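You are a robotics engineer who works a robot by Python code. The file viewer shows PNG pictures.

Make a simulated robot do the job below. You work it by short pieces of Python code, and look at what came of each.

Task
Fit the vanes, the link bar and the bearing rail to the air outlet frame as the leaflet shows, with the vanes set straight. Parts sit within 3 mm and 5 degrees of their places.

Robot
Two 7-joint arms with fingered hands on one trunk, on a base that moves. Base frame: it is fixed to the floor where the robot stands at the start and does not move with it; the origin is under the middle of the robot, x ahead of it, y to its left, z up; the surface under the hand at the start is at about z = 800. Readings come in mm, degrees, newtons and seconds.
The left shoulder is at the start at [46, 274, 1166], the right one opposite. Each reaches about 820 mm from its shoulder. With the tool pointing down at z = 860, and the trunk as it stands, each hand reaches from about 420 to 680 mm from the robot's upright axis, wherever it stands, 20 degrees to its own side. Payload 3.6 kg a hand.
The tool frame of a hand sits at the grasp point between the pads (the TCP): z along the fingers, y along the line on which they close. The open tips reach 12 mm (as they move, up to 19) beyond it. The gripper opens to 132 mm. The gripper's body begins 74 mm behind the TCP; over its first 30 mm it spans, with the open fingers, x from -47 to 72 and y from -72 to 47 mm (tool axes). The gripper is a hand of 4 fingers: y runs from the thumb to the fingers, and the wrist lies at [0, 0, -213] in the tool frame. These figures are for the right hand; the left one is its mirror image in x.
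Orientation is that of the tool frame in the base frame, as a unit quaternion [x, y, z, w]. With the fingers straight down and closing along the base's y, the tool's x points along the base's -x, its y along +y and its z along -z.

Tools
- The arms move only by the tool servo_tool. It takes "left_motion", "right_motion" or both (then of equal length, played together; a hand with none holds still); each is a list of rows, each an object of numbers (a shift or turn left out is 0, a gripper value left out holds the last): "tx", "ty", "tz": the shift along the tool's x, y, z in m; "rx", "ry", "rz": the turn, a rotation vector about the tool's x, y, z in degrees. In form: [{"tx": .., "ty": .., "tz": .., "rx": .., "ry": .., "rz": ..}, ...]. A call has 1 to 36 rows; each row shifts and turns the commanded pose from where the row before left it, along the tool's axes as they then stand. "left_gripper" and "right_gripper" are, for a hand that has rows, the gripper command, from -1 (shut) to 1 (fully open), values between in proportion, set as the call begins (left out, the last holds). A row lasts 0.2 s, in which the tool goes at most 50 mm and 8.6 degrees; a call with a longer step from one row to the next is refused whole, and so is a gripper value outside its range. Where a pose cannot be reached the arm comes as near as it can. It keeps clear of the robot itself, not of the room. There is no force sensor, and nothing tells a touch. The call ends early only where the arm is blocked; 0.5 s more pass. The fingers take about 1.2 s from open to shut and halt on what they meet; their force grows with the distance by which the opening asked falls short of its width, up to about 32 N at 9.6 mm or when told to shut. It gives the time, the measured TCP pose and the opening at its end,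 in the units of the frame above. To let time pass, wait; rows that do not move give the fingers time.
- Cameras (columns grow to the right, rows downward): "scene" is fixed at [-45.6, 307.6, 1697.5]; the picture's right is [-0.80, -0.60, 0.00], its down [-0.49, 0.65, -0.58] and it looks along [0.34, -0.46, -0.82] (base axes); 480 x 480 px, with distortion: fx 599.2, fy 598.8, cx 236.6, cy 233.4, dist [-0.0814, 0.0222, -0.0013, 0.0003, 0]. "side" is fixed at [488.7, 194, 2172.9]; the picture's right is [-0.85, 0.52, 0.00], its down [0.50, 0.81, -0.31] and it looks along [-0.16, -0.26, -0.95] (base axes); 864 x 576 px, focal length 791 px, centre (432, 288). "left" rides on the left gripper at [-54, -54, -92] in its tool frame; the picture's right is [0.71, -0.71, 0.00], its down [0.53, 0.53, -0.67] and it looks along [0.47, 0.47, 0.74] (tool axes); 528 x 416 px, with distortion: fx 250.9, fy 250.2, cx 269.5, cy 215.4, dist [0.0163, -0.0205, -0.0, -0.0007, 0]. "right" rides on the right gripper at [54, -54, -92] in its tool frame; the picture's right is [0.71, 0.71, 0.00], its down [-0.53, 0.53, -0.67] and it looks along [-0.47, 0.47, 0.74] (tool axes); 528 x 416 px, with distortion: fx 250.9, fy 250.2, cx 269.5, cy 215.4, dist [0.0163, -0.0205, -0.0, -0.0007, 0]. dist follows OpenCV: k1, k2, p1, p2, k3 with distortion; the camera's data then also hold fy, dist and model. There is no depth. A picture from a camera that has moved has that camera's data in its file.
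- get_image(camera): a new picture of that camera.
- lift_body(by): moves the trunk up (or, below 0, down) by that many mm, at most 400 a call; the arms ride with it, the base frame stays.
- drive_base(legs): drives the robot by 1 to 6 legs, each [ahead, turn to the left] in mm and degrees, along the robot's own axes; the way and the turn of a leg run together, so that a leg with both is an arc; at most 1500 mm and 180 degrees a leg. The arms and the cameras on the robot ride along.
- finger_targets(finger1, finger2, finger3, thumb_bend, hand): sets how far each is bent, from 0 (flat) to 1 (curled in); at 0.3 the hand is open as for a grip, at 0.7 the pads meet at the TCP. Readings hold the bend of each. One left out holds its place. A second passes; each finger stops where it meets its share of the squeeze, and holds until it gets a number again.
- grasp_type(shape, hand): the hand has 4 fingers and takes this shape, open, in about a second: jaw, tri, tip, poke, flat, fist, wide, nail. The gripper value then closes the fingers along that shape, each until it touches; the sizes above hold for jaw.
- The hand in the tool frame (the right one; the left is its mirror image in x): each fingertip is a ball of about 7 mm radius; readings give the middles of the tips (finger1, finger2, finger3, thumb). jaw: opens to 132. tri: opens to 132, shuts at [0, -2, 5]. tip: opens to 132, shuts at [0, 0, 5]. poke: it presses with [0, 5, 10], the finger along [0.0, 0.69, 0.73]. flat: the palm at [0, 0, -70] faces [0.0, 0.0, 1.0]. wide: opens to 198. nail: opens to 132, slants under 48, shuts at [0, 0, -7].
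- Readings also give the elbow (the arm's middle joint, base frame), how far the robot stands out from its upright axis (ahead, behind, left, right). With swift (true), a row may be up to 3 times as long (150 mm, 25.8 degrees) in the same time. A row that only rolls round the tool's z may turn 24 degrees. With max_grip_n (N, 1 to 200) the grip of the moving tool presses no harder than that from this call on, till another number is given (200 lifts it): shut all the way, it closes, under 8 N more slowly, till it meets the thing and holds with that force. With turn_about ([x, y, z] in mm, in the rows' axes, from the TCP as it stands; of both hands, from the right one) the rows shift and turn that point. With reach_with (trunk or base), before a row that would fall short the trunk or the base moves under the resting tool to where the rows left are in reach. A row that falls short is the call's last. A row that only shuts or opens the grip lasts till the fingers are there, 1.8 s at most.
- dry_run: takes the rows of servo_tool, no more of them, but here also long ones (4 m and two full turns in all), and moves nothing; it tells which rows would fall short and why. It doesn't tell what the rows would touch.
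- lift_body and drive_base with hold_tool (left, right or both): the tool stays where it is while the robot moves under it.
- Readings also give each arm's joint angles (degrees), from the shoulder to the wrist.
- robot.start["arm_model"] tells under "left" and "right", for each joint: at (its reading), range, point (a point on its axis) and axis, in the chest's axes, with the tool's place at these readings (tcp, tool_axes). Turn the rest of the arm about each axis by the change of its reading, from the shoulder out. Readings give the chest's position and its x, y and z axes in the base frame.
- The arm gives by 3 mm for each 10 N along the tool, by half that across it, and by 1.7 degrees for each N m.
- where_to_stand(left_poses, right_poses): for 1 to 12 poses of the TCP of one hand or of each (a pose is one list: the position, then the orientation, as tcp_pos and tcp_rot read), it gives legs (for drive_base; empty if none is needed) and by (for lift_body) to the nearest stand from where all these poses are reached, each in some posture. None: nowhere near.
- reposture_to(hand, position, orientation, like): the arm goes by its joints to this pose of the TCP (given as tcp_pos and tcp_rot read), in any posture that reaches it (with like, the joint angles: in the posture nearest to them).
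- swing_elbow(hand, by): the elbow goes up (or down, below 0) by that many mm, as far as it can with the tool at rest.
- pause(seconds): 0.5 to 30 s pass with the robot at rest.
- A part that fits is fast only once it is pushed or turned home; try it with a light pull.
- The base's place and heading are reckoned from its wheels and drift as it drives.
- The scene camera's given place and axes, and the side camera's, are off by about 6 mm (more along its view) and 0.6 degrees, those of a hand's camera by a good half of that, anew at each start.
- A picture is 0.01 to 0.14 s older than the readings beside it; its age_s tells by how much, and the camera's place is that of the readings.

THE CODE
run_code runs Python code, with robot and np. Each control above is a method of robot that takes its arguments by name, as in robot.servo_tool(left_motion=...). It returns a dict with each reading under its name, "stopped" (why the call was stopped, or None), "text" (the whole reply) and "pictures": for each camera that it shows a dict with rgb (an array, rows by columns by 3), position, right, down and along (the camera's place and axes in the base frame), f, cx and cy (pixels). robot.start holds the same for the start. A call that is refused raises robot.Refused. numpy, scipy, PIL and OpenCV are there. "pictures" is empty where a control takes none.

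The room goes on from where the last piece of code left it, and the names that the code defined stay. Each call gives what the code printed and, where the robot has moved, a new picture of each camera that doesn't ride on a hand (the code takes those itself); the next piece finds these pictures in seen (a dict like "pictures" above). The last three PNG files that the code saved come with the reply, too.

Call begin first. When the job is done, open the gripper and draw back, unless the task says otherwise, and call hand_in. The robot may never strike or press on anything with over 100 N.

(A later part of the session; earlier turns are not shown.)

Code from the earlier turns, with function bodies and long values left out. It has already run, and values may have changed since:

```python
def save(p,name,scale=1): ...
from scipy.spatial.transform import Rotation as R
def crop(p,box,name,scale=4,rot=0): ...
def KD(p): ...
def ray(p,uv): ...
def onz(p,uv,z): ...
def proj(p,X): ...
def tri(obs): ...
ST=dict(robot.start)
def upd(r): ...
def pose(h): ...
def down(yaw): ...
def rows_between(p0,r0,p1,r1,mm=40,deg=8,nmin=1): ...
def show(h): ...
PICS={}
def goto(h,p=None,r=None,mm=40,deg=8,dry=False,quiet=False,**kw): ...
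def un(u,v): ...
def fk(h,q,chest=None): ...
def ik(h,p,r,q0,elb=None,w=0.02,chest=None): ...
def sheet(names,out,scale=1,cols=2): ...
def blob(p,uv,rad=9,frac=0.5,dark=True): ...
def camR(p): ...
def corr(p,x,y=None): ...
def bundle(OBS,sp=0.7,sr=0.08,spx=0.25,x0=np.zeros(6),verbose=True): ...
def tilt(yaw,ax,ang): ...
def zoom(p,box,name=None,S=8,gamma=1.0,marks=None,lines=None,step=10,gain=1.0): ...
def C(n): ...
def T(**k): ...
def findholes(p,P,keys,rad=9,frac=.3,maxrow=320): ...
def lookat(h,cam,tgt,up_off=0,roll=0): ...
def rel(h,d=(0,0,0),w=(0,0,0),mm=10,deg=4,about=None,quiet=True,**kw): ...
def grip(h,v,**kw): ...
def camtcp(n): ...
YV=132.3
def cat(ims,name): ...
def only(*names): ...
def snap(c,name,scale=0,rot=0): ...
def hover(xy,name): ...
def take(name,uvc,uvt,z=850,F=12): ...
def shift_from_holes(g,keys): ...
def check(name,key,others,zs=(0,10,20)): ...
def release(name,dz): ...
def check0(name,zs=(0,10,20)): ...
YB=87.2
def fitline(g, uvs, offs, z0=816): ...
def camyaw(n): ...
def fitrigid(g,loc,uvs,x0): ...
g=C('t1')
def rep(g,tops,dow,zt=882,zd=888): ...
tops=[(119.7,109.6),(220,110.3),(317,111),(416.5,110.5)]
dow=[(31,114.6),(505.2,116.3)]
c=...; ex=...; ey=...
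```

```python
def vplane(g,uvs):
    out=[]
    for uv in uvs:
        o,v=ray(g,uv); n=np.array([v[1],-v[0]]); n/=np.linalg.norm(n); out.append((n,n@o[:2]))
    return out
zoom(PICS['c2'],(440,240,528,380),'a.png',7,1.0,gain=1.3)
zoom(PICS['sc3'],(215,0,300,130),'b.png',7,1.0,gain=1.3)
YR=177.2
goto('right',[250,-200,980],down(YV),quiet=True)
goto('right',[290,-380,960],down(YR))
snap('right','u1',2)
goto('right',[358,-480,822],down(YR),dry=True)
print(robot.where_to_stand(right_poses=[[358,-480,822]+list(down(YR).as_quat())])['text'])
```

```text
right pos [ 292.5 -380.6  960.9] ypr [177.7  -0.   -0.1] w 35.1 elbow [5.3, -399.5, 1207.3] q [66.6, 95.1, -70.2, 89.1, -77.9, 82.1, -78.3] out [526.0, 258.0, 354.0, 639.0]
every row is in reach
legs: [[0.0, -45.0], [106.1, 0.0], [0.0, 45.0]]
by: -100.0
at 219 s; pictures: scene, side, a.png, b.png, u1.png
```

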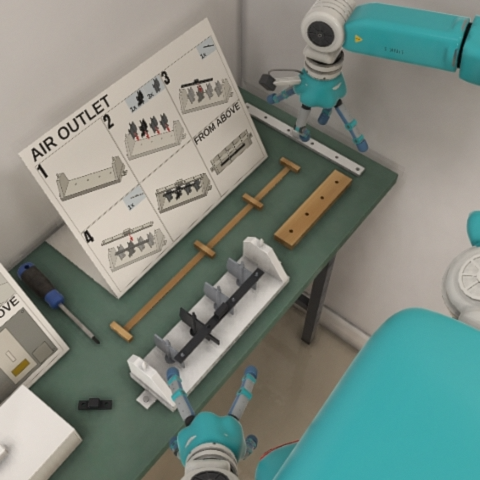

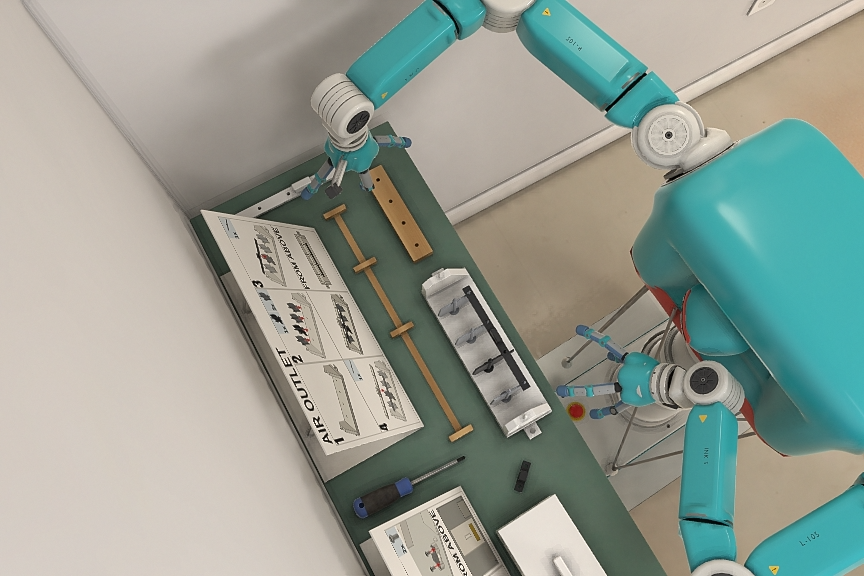

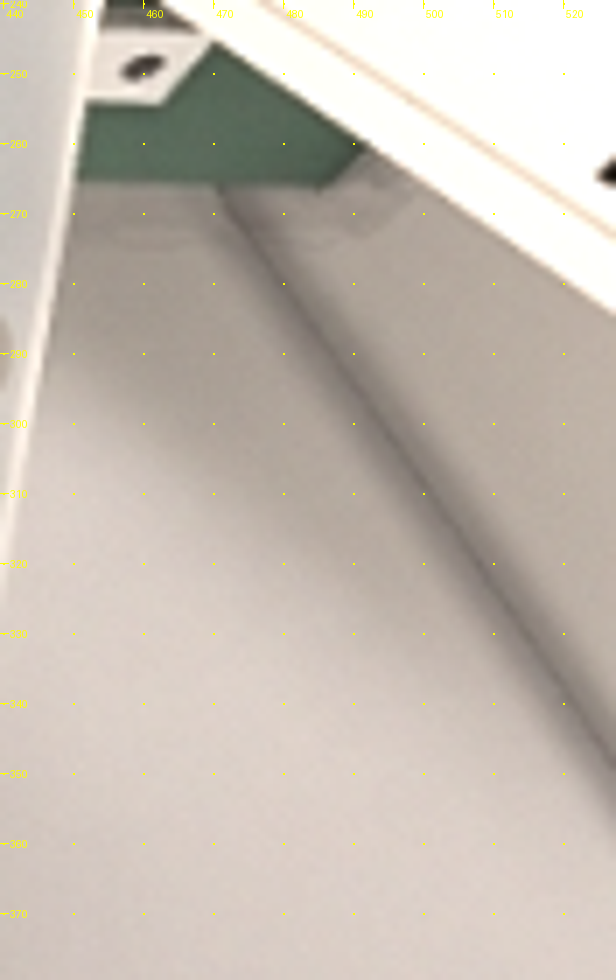

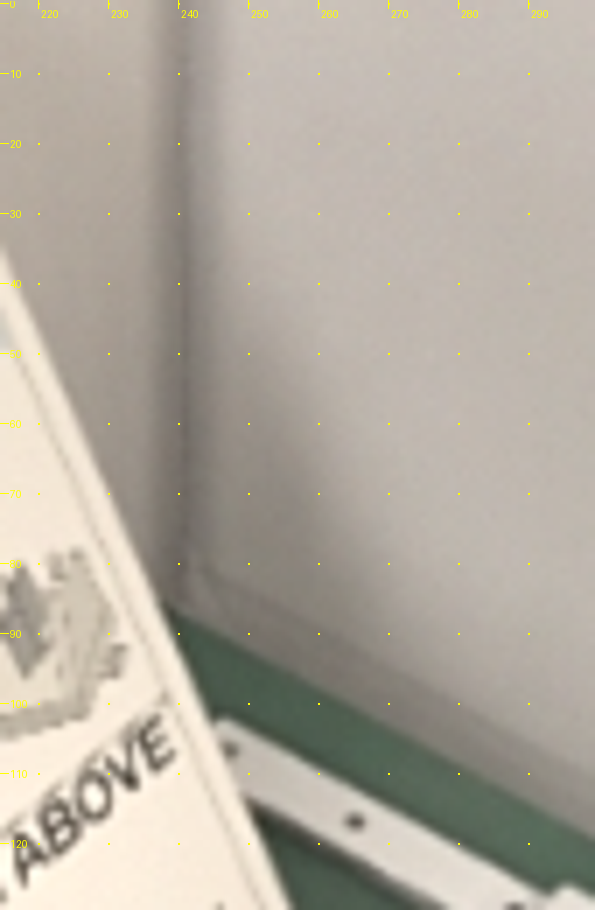

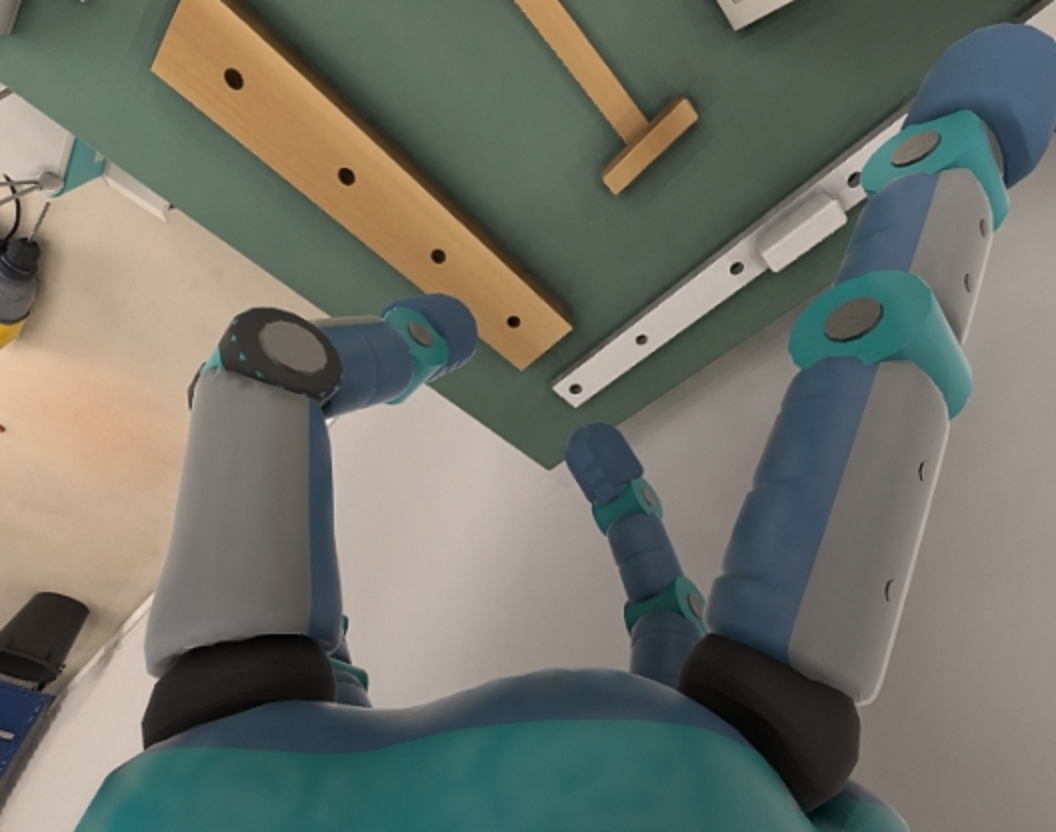

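```python
L=vplane(C('c2'),[(480,280),(510,321)])+vplane(PICS['sc3'],[(241,10),(240.7,60)])
print(np.linalg.lstsq(np.array([l[0] for l in L]),np.array([l[1] for l in L]),rcond=None)[0])
g=C('u1')
U=[blob(g,uv,6,.4) for uv in [(287.5,194),(320,170),(368,134),(427,89.5)]]; print(U)
for z in (804,806,808):
    P=[onz(g,u[0],z) for u in U]; print(z,np.round(P,1).tolist(),np.linalg.norm(np.diff(P,axis=0),axis=1))
zoom(g,(270,80,440,210),'a.png',7,1.0)
print('table',onz(g,(274.5,234.5),800),onz(g,(390,161),800))
```

```text
[ 620.71 -601.81]
[(array([287.25, 194.08]), np.float64(5.494515744607881), np.float64(169.84172326264283)), (array([320.23, 169.4 ]), np.float64(5.191042409983425), np.float64(174.78759706020355)), (array([367.89, 133.68]), np.float64(6.262726745452731), np.float64(165.85528579540548)), (array([426.64,  89.41]), np.float64(6.497372442389711), np.float64(136.2201521421472))]
804 [[228.3, -471.3, 804.0], [278.5, -473.9, 804.0], [338.9, -477.0, 804.0], [399.1, -479.9, 804.0]] [50.3  60.44 60.24]
806 [[229.3, -470.1, 806.0], [279.1, -472.7, 806.0], [339.0, -475.8, 806.0], [398.7, -478.7, 806.0]] [49.89 59.96 59.75]
808 [[230.3, -469.0, 808.0], [279.7, -471.6, 808.0], [339.1, -474.6, 808.0], [398.3, -477.5, 808.0]] [49.48 59.47 59.27]
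table [ 162.23 -512.2   800.  ] [ 337.65 -525.7   800.  ]
at 219 s; pictures: a.png
```

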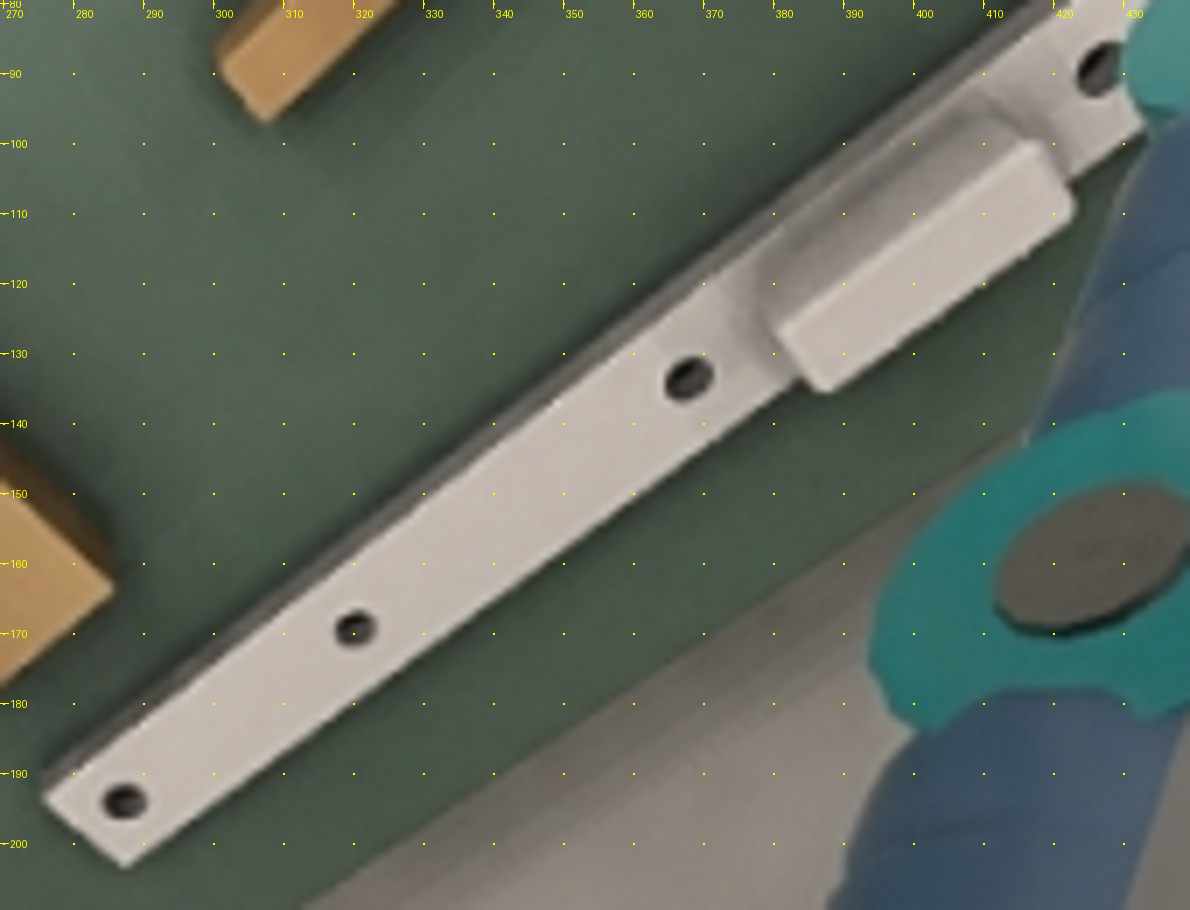

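```python
for dz in (0,-60,-120):
    ch=np.array(ST['chest position'])+[0,0,dz]
    for P in [(369,-477,818),(369,-477,900)]:
        q,e,eb=ik('right',np.array(P),down(YR),np.array(ST['right_joint angles']),chest=ch); print(dz,P,q.round(),round(e,1),eb.round())
goto('right',[369,-477,818],down(YR),dry=True)
for h in (12,14,16):
    print(h,[(onz(g,uv,806+h)-[368.9,-477.2,806]).round(1).tolist() for uv in [(380.2,127.3),(387,135.8),(423.5,110),(417.7,99.2)]])
print('rail corners',onz(g,(275.5,193.5),806),onz(g,(287.3,203.3),806))
print(ST['chest position'],ST['trunk travel left (down, up)'])
```

```text
0 (369, -477, 818) [  61.   61.  -72.   23.  -79.   76. -114.] 0.1 [ 131. -324. 1095.]
0 (369, -477, 900) [  67.   70.  -73.   36.  -80.   83. -108.] 0.0 [ 111. -349. 1144.]
-60 (369, -477, 818) [  65.   69.  -73.   34.  -80.   81. -109.] 0.0 [ 114. -346. 1073.]
-60 (369, -477, 900) [  74.   73.  -73.   37.  -81.   89. -107.] 0.0 [ 109. -350. 1113.]
-120 (369, -477, 818) [  71.   72.  -73.   37.  -81.   87. -107.] 0.0 [ 109. -351. 1043.]
-120 (369, -477, 900) [  81.   73.  -74.   33.  -84.   96. -110.] 0.0 [ 115. -341. 1080.]
every row is in reach
12 [[-17.9, 5.5, 12.0], [-17.9, -7.0, 12.0], [17.5, -9.1, 12.0], [18.4, 3.8, 12.0]]
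14 [[-17.9, 6.7, 14.0], [-17.9, -5.7, 14.0], [17.2, -7.8, 14.0], [18.0, 5.0, 14.0]]
16 [[-17.9, 7.9, 16.0], [-17.9, -4.3, 16.0], [16.9, -6.5, 16.0], [17.7, 6.2, 16.0]]
rail corners [ 220.2  -458.94  806.  ] [ 219.09 -480.57  806.  ]
[-124.8, 173.3, 1138.6] [-416.0, 260.0]
at 219 s; pictures: scene, side
```

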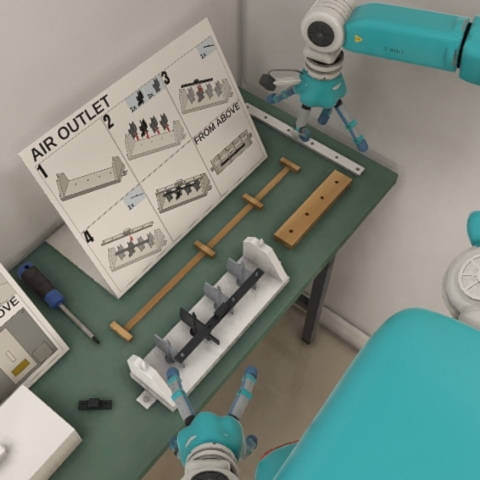

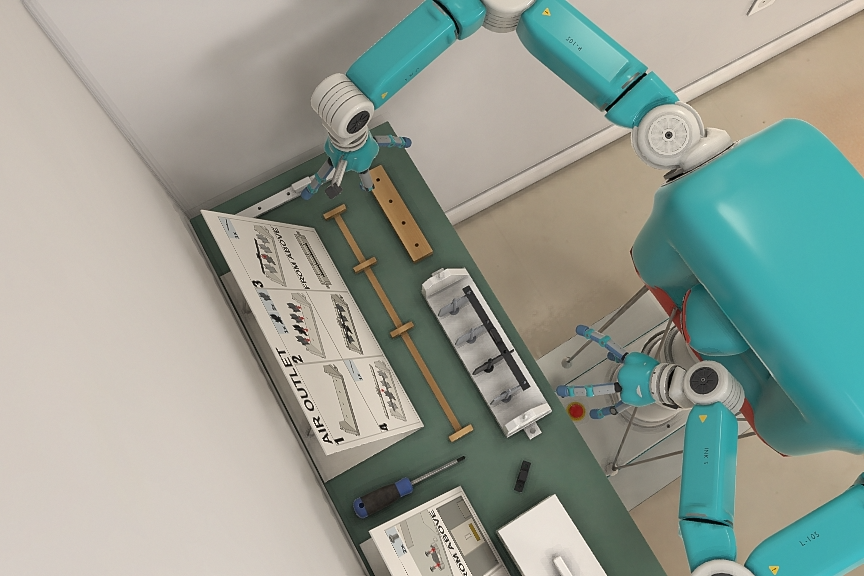

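```python
grip('right',-0.5)
goto('right',[320,-465,930],down(YR),mm=20)
goto('right',[367,-476,900],down(YR),mm=12)
goto('right',[368,-477,855],down(YR),mm=10)
snap('right','u2',2); print(camtcp('u2')[0],camyaw('u2'))
snap('side','u2s'); crop(PICS['u2s'],(200,60,420,260),'a.png',5)
```

```text
width 32.7 tips [[92.6, -0.7, -5.5], [-0.3, 22.1, 5.5], [-95.4, 0.4, -8.6], [0.0, -24.1, 4.7]] bend [0.08, 0.61, 0.06, 0.6]
right pos [ 319.1 -464.1  929.3] ypr [176.9  -0.3  -0.2] w 32.8 elbow [40.5, -392.9, 1180.0] q [63.8, 86.4, -70.8, 62.7, -77.9, 82.1, -96.7] out [551.0, 258.0, 354.0, 698.0]
right pos [ 366.5 -478.2  900.3] ypr [177.    0.    0.2] w 32.8 elbow [107.9, -350.9, 1144.6] q [66.9, 71.3, -71.6, 37.7, -80.8, 82.9, -107.0] out [599.0, 257.0, 354.0, 710.0]
right pos [ 368.5 -476.8  854.5] ypr [177.5   0.5  -0.1] w 32.8 elbow [112.8, -344.1, 1119.8] q [63.0, 67.6, -71.2, 34.0, -80.0, 78.4, -109.2] out [601.0, 257.0, 355.0, 709.0]
[ 368.48 -474.64  855.26] [177.53   0.45   0.09]
at 224 s; pictures: scene, side, u2.png, a.png
```

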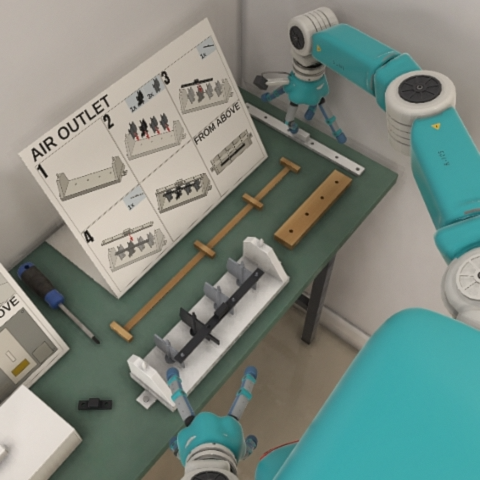

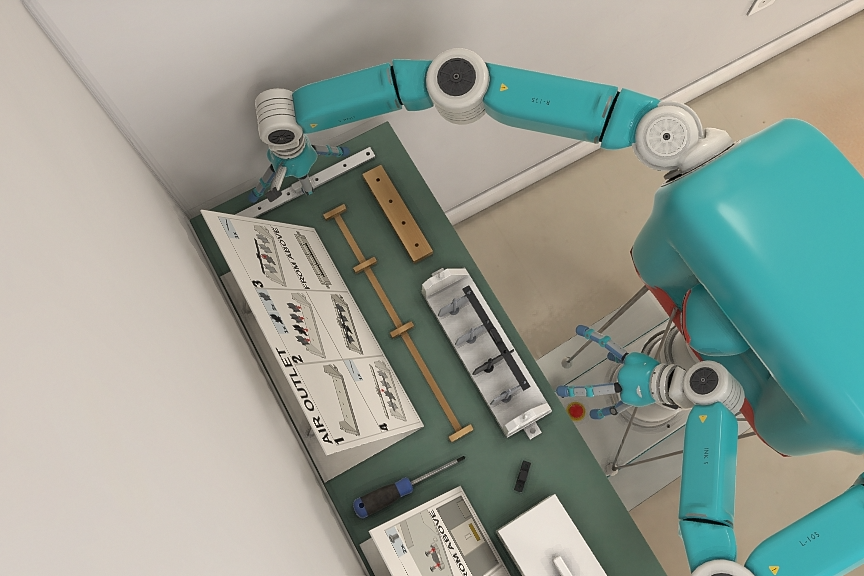

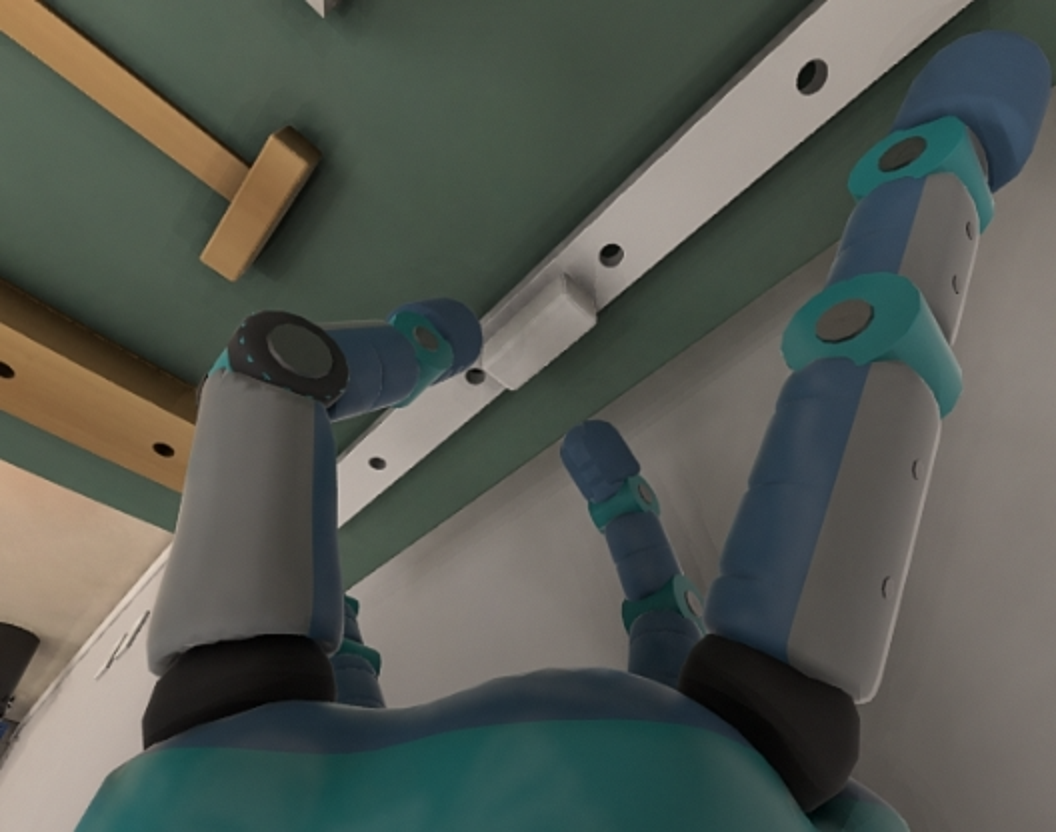

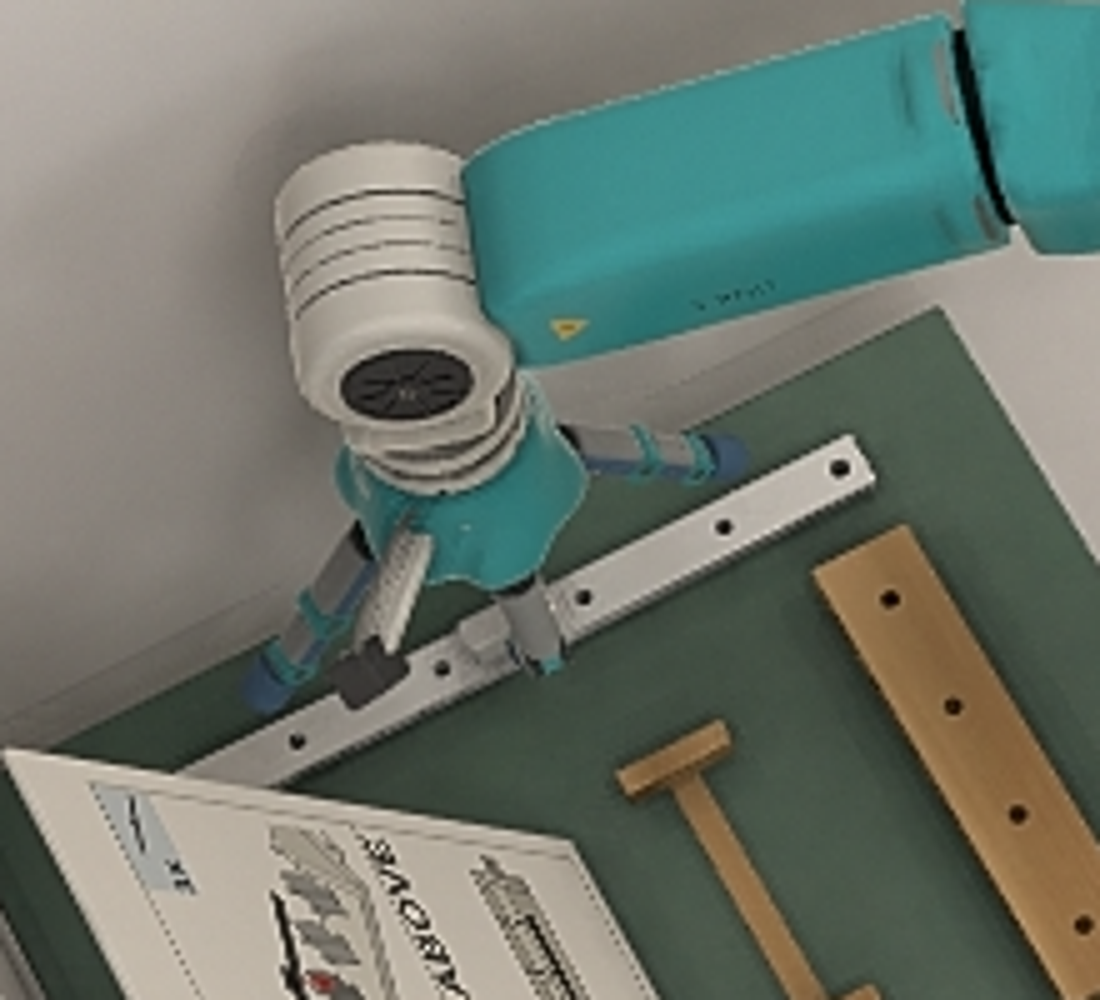

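```python
g=C('u2'); t=camtcp('u2')[0]
U=[blob(g,uv,r_,.35)[0] for uv,r_ in [((188.5,231.5),8),((237.5,188),7),((305.5,127),10),((406,38),14)]]; print(U)
xr,e=fitrigid(g,[(o,0,0) for o in (-90,-30,30,90)],U,[369,-477,806,2.8]); print(xr,e,xr[:3]-t)
yp=camyaw('u2')
rel('right',xr[:3]+[0,0,22]-t,w=(0,-0.3,(180-xr[3])-yp[0]),mm=6,quiet=False)
snap('right','u3',2); g=C('u3'); t=camtcp('u3')[0]; print(t,camyaw('u3'))
pr=proj(g,xr[:3]+R.from_euler('z',-xr[3],degrees=True).apply([(o,0,0) for o in (-90,-30,30,90)])); print(pr)
U=[blob(g,uv,r_,.35)[0] for uv,r_ in zip(pr,(8,7,10,16))]; print(U)
xr3,e=fitrigid(g,[(o,0,0) for o in (-90,-30,30,90)],U,[369,-477,806,2.8]); print(xr3,e,xr3[:3]-t)
```

```text
[array([188.2, 231.2]), array([237.12, 187.58]), array([305.05, 127.23]), array([405.59,  38.07])]
[ 368.75 -478.36  807.26    2.76] [-0.17  0.07  0.1   0.07  0.2  -0.12 -0.13  0.01] [  0.27  -3.72 -48.01]
right pos [ 369.2 -480.1  827.8] ypr [177.5   0.5  -0.1] w 32.8 elbow [124.4, -331.8, 1101.0] q [61.6, 63.2, -71.0, 26.4, -79.5, 76.7, -113.4] out [601.0, 256.0, 354.0, 713.0]
[ 369.27 -478.18  828.32] [177.41   0.57   0.05]
[[174.19 256.83]
 [227.76 211.43]
 [305.26 145.57]
 [427.44  41.82]]
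[array([170.45, 256.34]), array([226.9 , 208.95]), array([305.09, 142.32]), array([428.55,  37.53])]
[ 369.69 -476.57  807.81    3.17] [ 1.05 -1.03 -1.05  0.47 -0.47  0.39  0.48 -0.07] [  0.43   1.61 -20.5 ]
at 225 s; pictures: scene, side, u3.png
```

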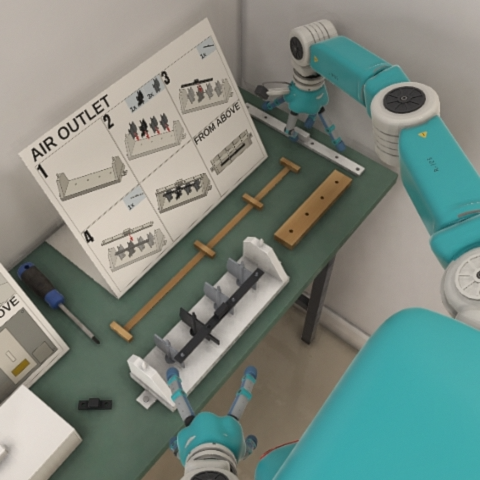

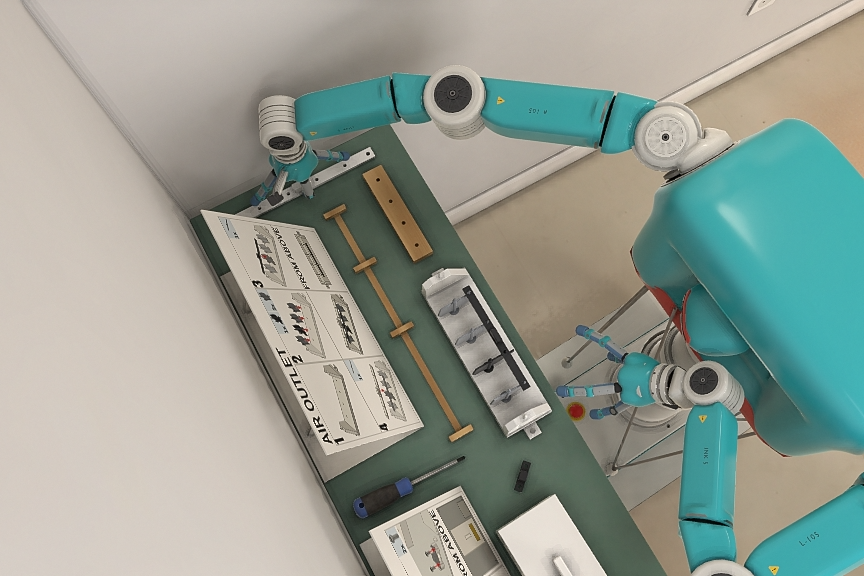

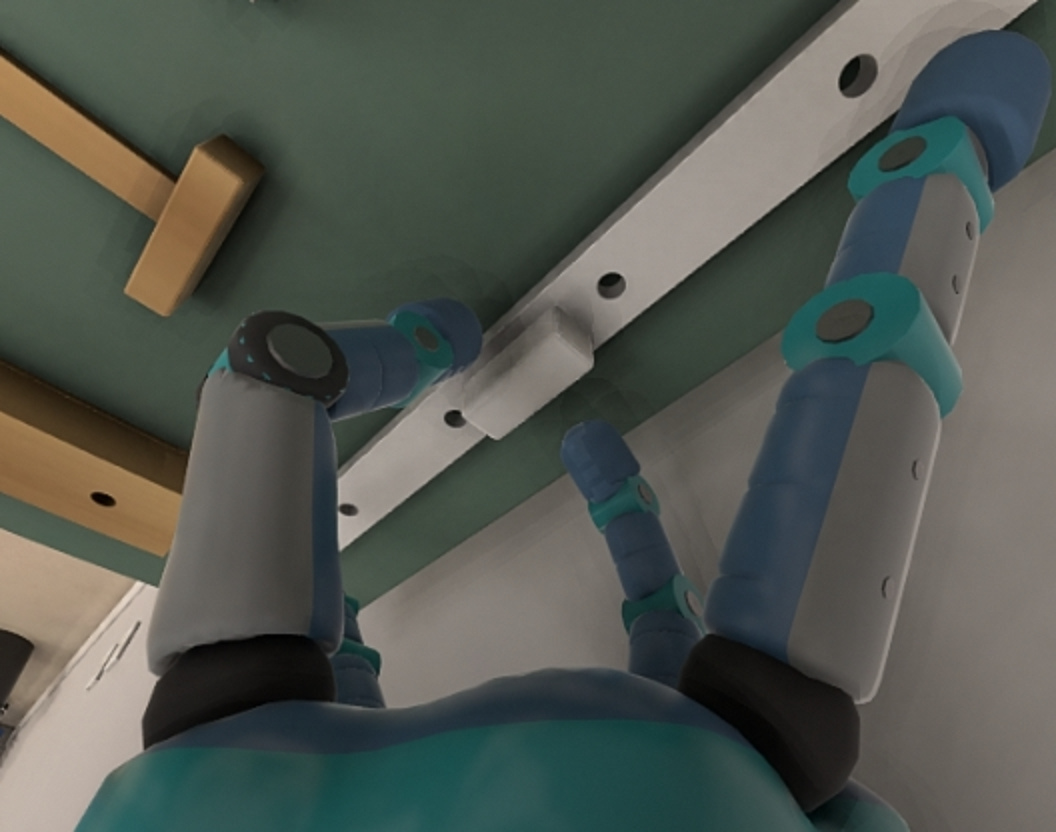

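```python
U[0]=np.array([173.8,254.6])
xr3,e=fitrigid(g,[(o,0,0) for o in (-90,-30,30,90)],U,[369,-477,806,2.8]); print(xr3,e,xr3[:3]-t)
rel('right',xr3[:3]+[0,0,12]-t,mm=3,quiet=False)
snap('right','u4'); print(camtcp('u4')[0])
grip('right',-1,max_grip_n=20)
upd(robot.pause(seconds=1.0)); print(ST['right_fingertips'])
snap('right','u5')
rel('right',(0,0,15),mm=3,quiet=False)
snap('right','u6',2); print(ST['right_fingertips'])
cat([zoom(PICS[n],(200,120,340,260),None,3,0.8) for n in ['u4','u5','u6']],'a.png')
cat([zoom(PICS[n],(415,15,470,75),None,7,0.8) for n in ['u4','u5','u6']],'b.png')
```

```text
[ 369.79 -477.26  806.76    2.92] [-0.41  0.16  0.38 -0.05  0.23  0.01 -0.2  -0.06] [  0.52   0.91 -21.56]
right pos [ 368.9 -479.4  819.1] ypr [177.4   0.5  -0.1] w 32.8 elbow [127.5, -328.2, 1099.7] q [61.2, 61.6, -70.9, 24.1, -79.5, 76.1, -114.4] out [601.0, 256.0, 355.0, 712.0]
[ 370.05 -477.16  818.64]
width 12.5 tips [[87.3, 0.8, -1.4], [-0.9, 9.6, 3.8], [-85.7, -0.1, 0.6], [0.1, -12.2, 3.7]] bend [0.15, 0.7, 0.17, 0.65]
[[85.0, -0.1, -0.8], [-0.9, 9.6, 3.8], [-81.5, -0.3, 2.0], [0.1, -12.2, 3.7]]
right pos [ 367.2 -479.1  834.8] ypr [177.5   0.3  -0. ] w 12.5 elbow [119.5, -336.3, 1106.4] q [61.7, 64.4, -71.0, 28.7, -79.7, 77.0, -112.2] out [594.0, 256.0, 354.0, 703.0]
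[[85.0, -0.1, -0.8], [-0.9, 9.6, 3.8], [-81.5, -0.3, 2.0], [0.1, -12.2, 3.7]]
at 230 s; pictures: scene, side, u6.png, a.png, b.png
```

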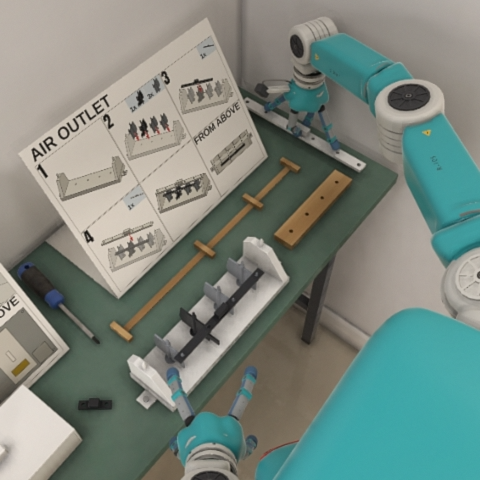

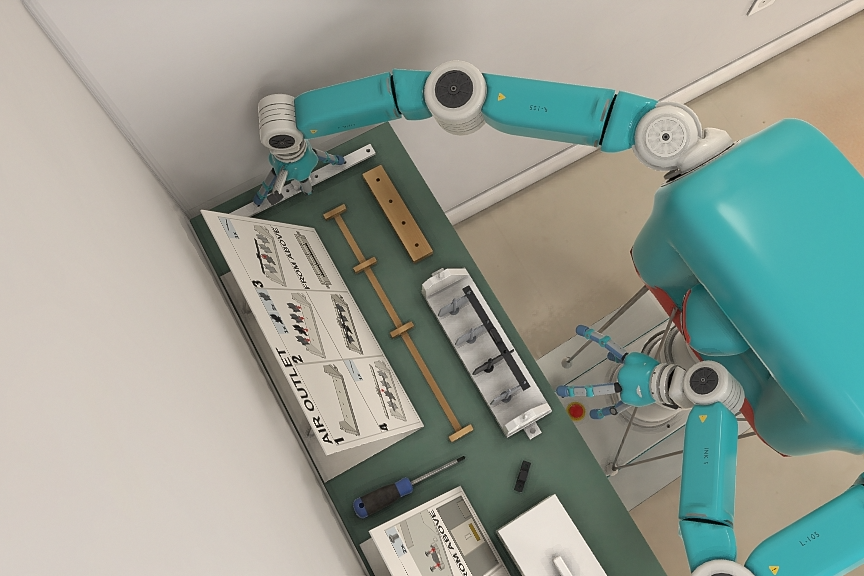

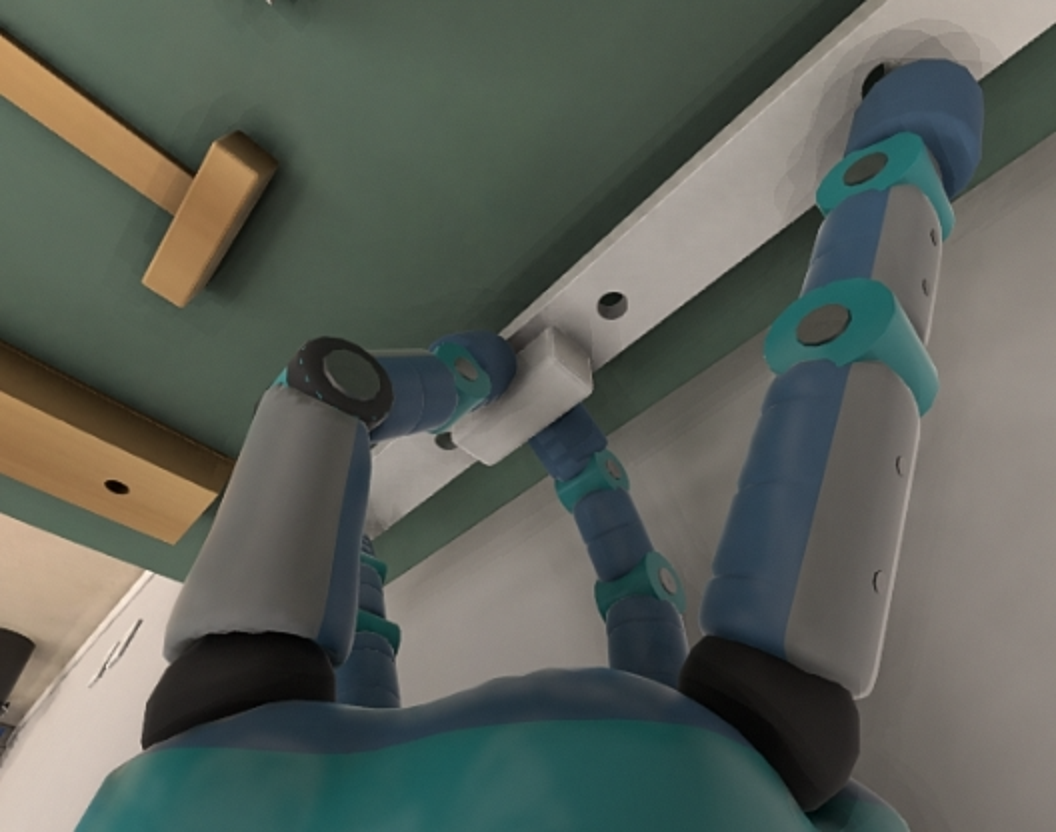

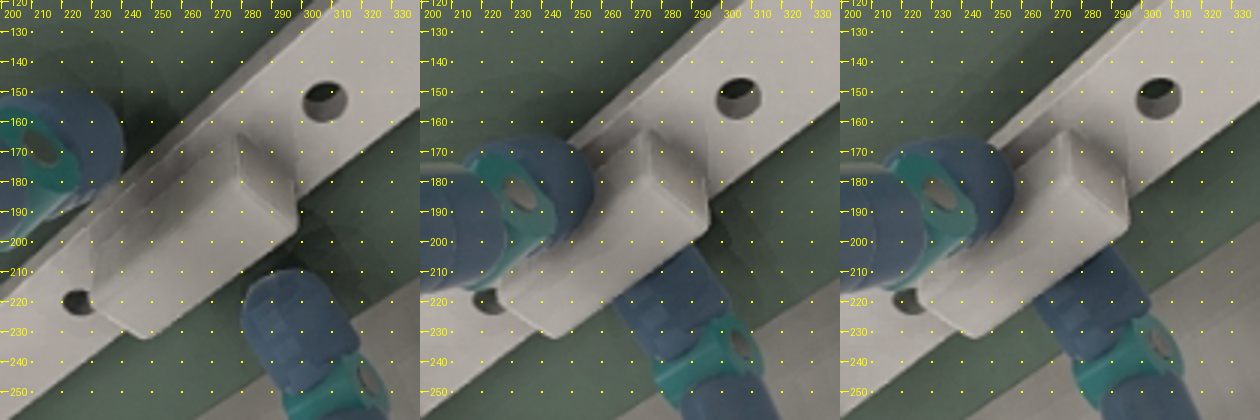

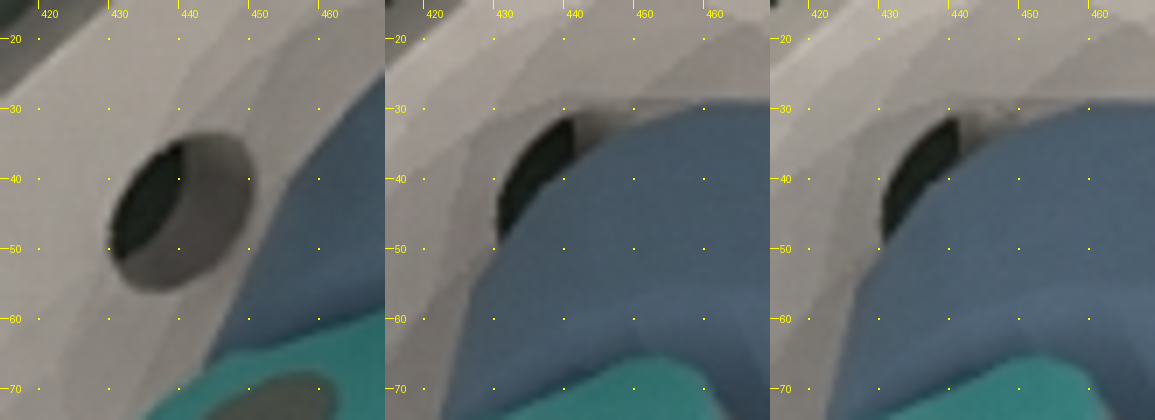

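```python
rel('right',(0,0,-14),mm=3,quiet=False)
o=upd(robot.finger_targets(finger1=0.0,finger3=0.0,hand='right')); print(ST['right_fingertips'],ST['right_bend'],ST['right_gripper_width'])
snap('right','u7')
rel('right',(0,0,6),mm=2)
upd(robot.pause(seconds=2.0))
snap('right','u8',2); print(ST['right_fingertips'],camtcp('u8')[0])
cat([zoom(PICS[n],(200,120,340,260),None,3,0.8) for n in ['u6','u7','u8']],'a.png')
cat([zoom(PICS[n],(415,15,470,75),None,7,0.8) for n in ['u6','u7','u8']],'b.png')
```

```text
right pos [ 369.7 -479.   820. ] ypr [177.5   0.5  -0.1] w 12.5 elbow [129.5, -326.7, 1096.0] q [61.3, 61.6, -70.9, 24.1, -79.5, 76.2, -114.4] out [595.0, 256.0, 354.0, 703.0]
[[97.1, -0.5, -10.9], [-0.9, 9.6, 3.8], [-89.8, 0.1, -5.6], [0.1, -12.2, 3.7]] [0.05, 0.7, 0.12, 0.65] 84.3
[[97.1, -0.5, -10.9], [-0.9, 9.6, 3.8], [-91.7, -0.2, -6.9], [0.1, -12.2, 3.7]] [ 367.51 -478.1   824.47]
at 235 s; pictures: scene, side, u8.png, a.png, b.png
```

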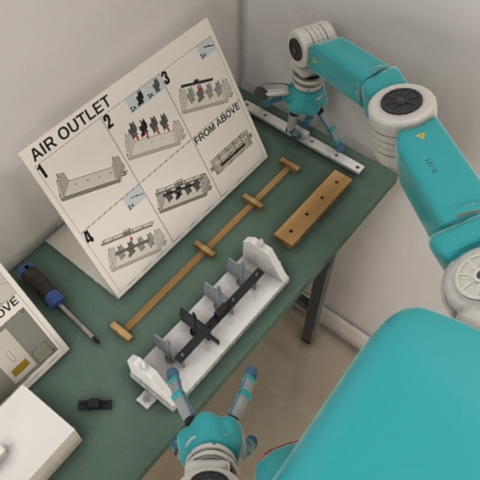

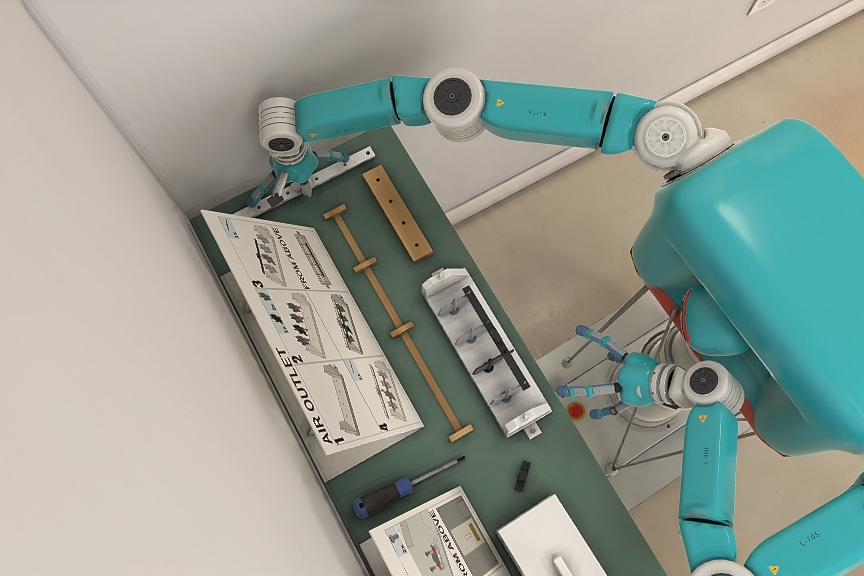

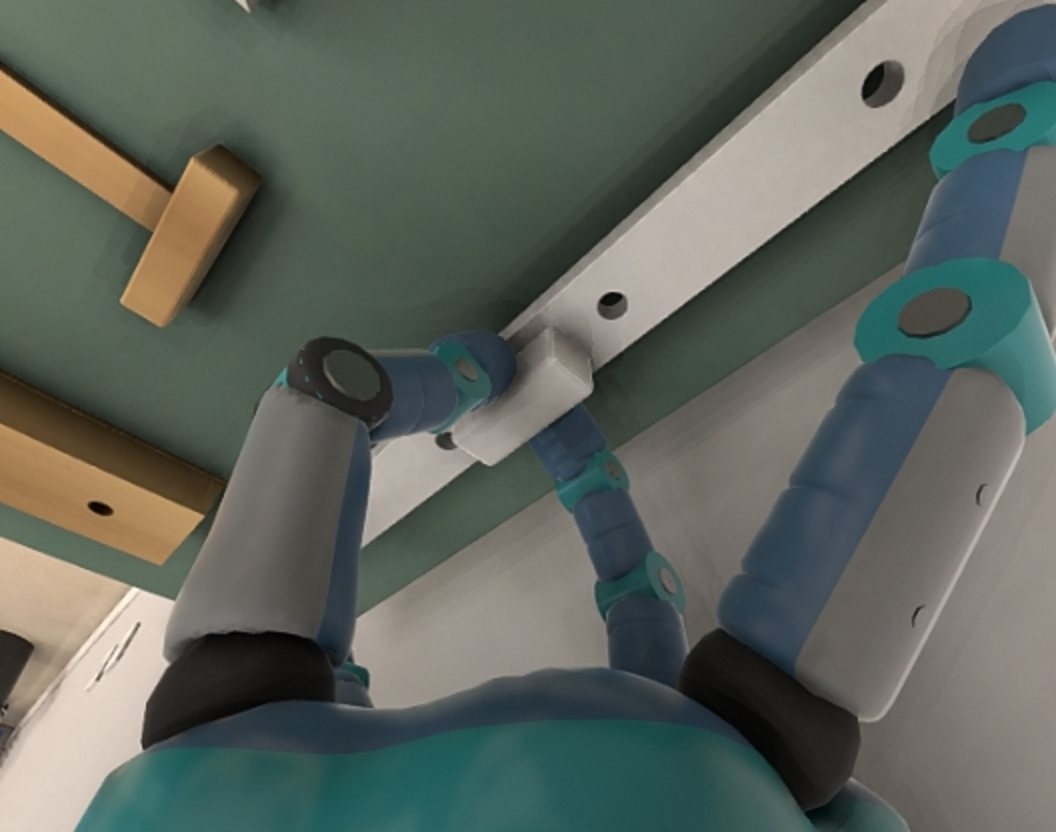

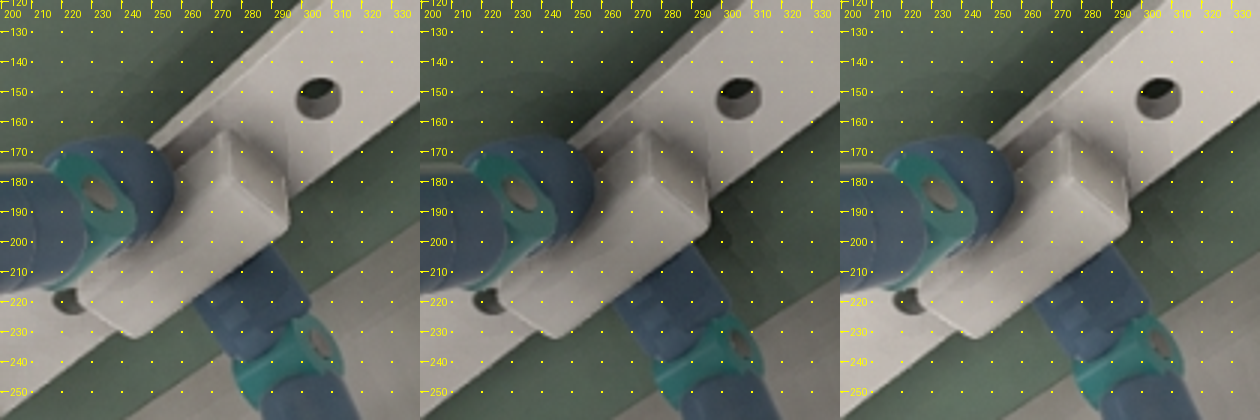

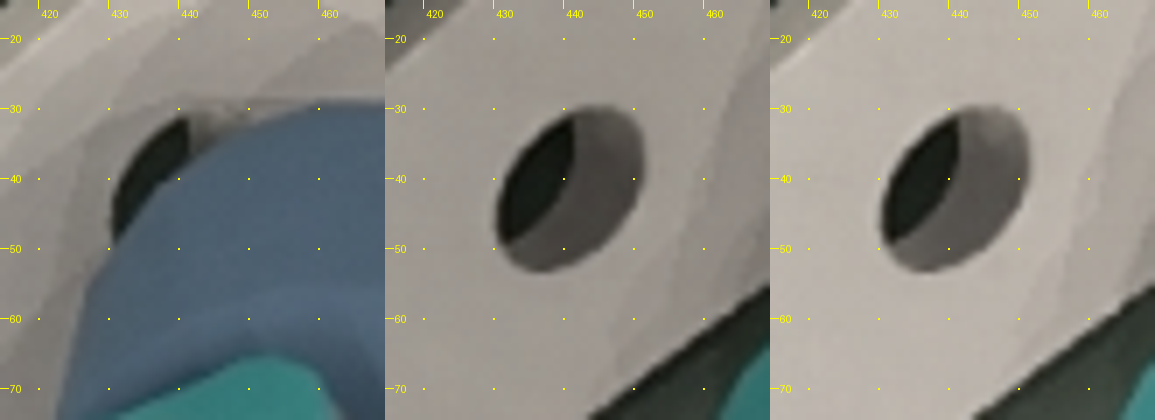

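```python
rel('right',(-5,0,70),mm=10)
goto('right',[270,-462,945],down(YR),mm=15)
snap('right','v1')
goto('right',[252,-260,950],down(YR),mm=20)
snap('right','v2')
goto('right',[252,-250,950],down(YB),mm=20,deg=5)
snap('right','v3',2)
cat([zoom(PICS[n],(415,15,470,75),None,6,0.8) for n in ['u8','v1','v2','v3']],'b.png')
```

```text
right pos [ 269.8 -461.2  943.8] ypr [177.    0.5   0.2] w 83.7 elbow [-11.9, -404.9, 1206.7] q [58.6, 97.7, -68.3, 78.1, -75.4, 78.8, -92.8] out [507.0, 256.0, 355.0, 685.0]
right pos [ 254.4 -260.8  951.5] ypr [177.   -0.   -0.1] w 83.7 elbow [-0.7, -398.6, 1211.9] q [65.8, 95.7, -66.7, 114.7, -81.3, 79.9, -52.3] out [491.0, 256.0, 355.0, 647.0]
right pos [ 251.8 -249.6  948.8] ypr [87.5  0.1  0.4] w 83.7 elbow [5.5, -398.5, 1210.1] q [69.3, 95.1, -70.1, 116.2, -81.2, 80.0, 39.5] out [458.0, 256.0, 354.0, 645.0]
at 246 s; pictures: scene, side, v3.png, b.png
```

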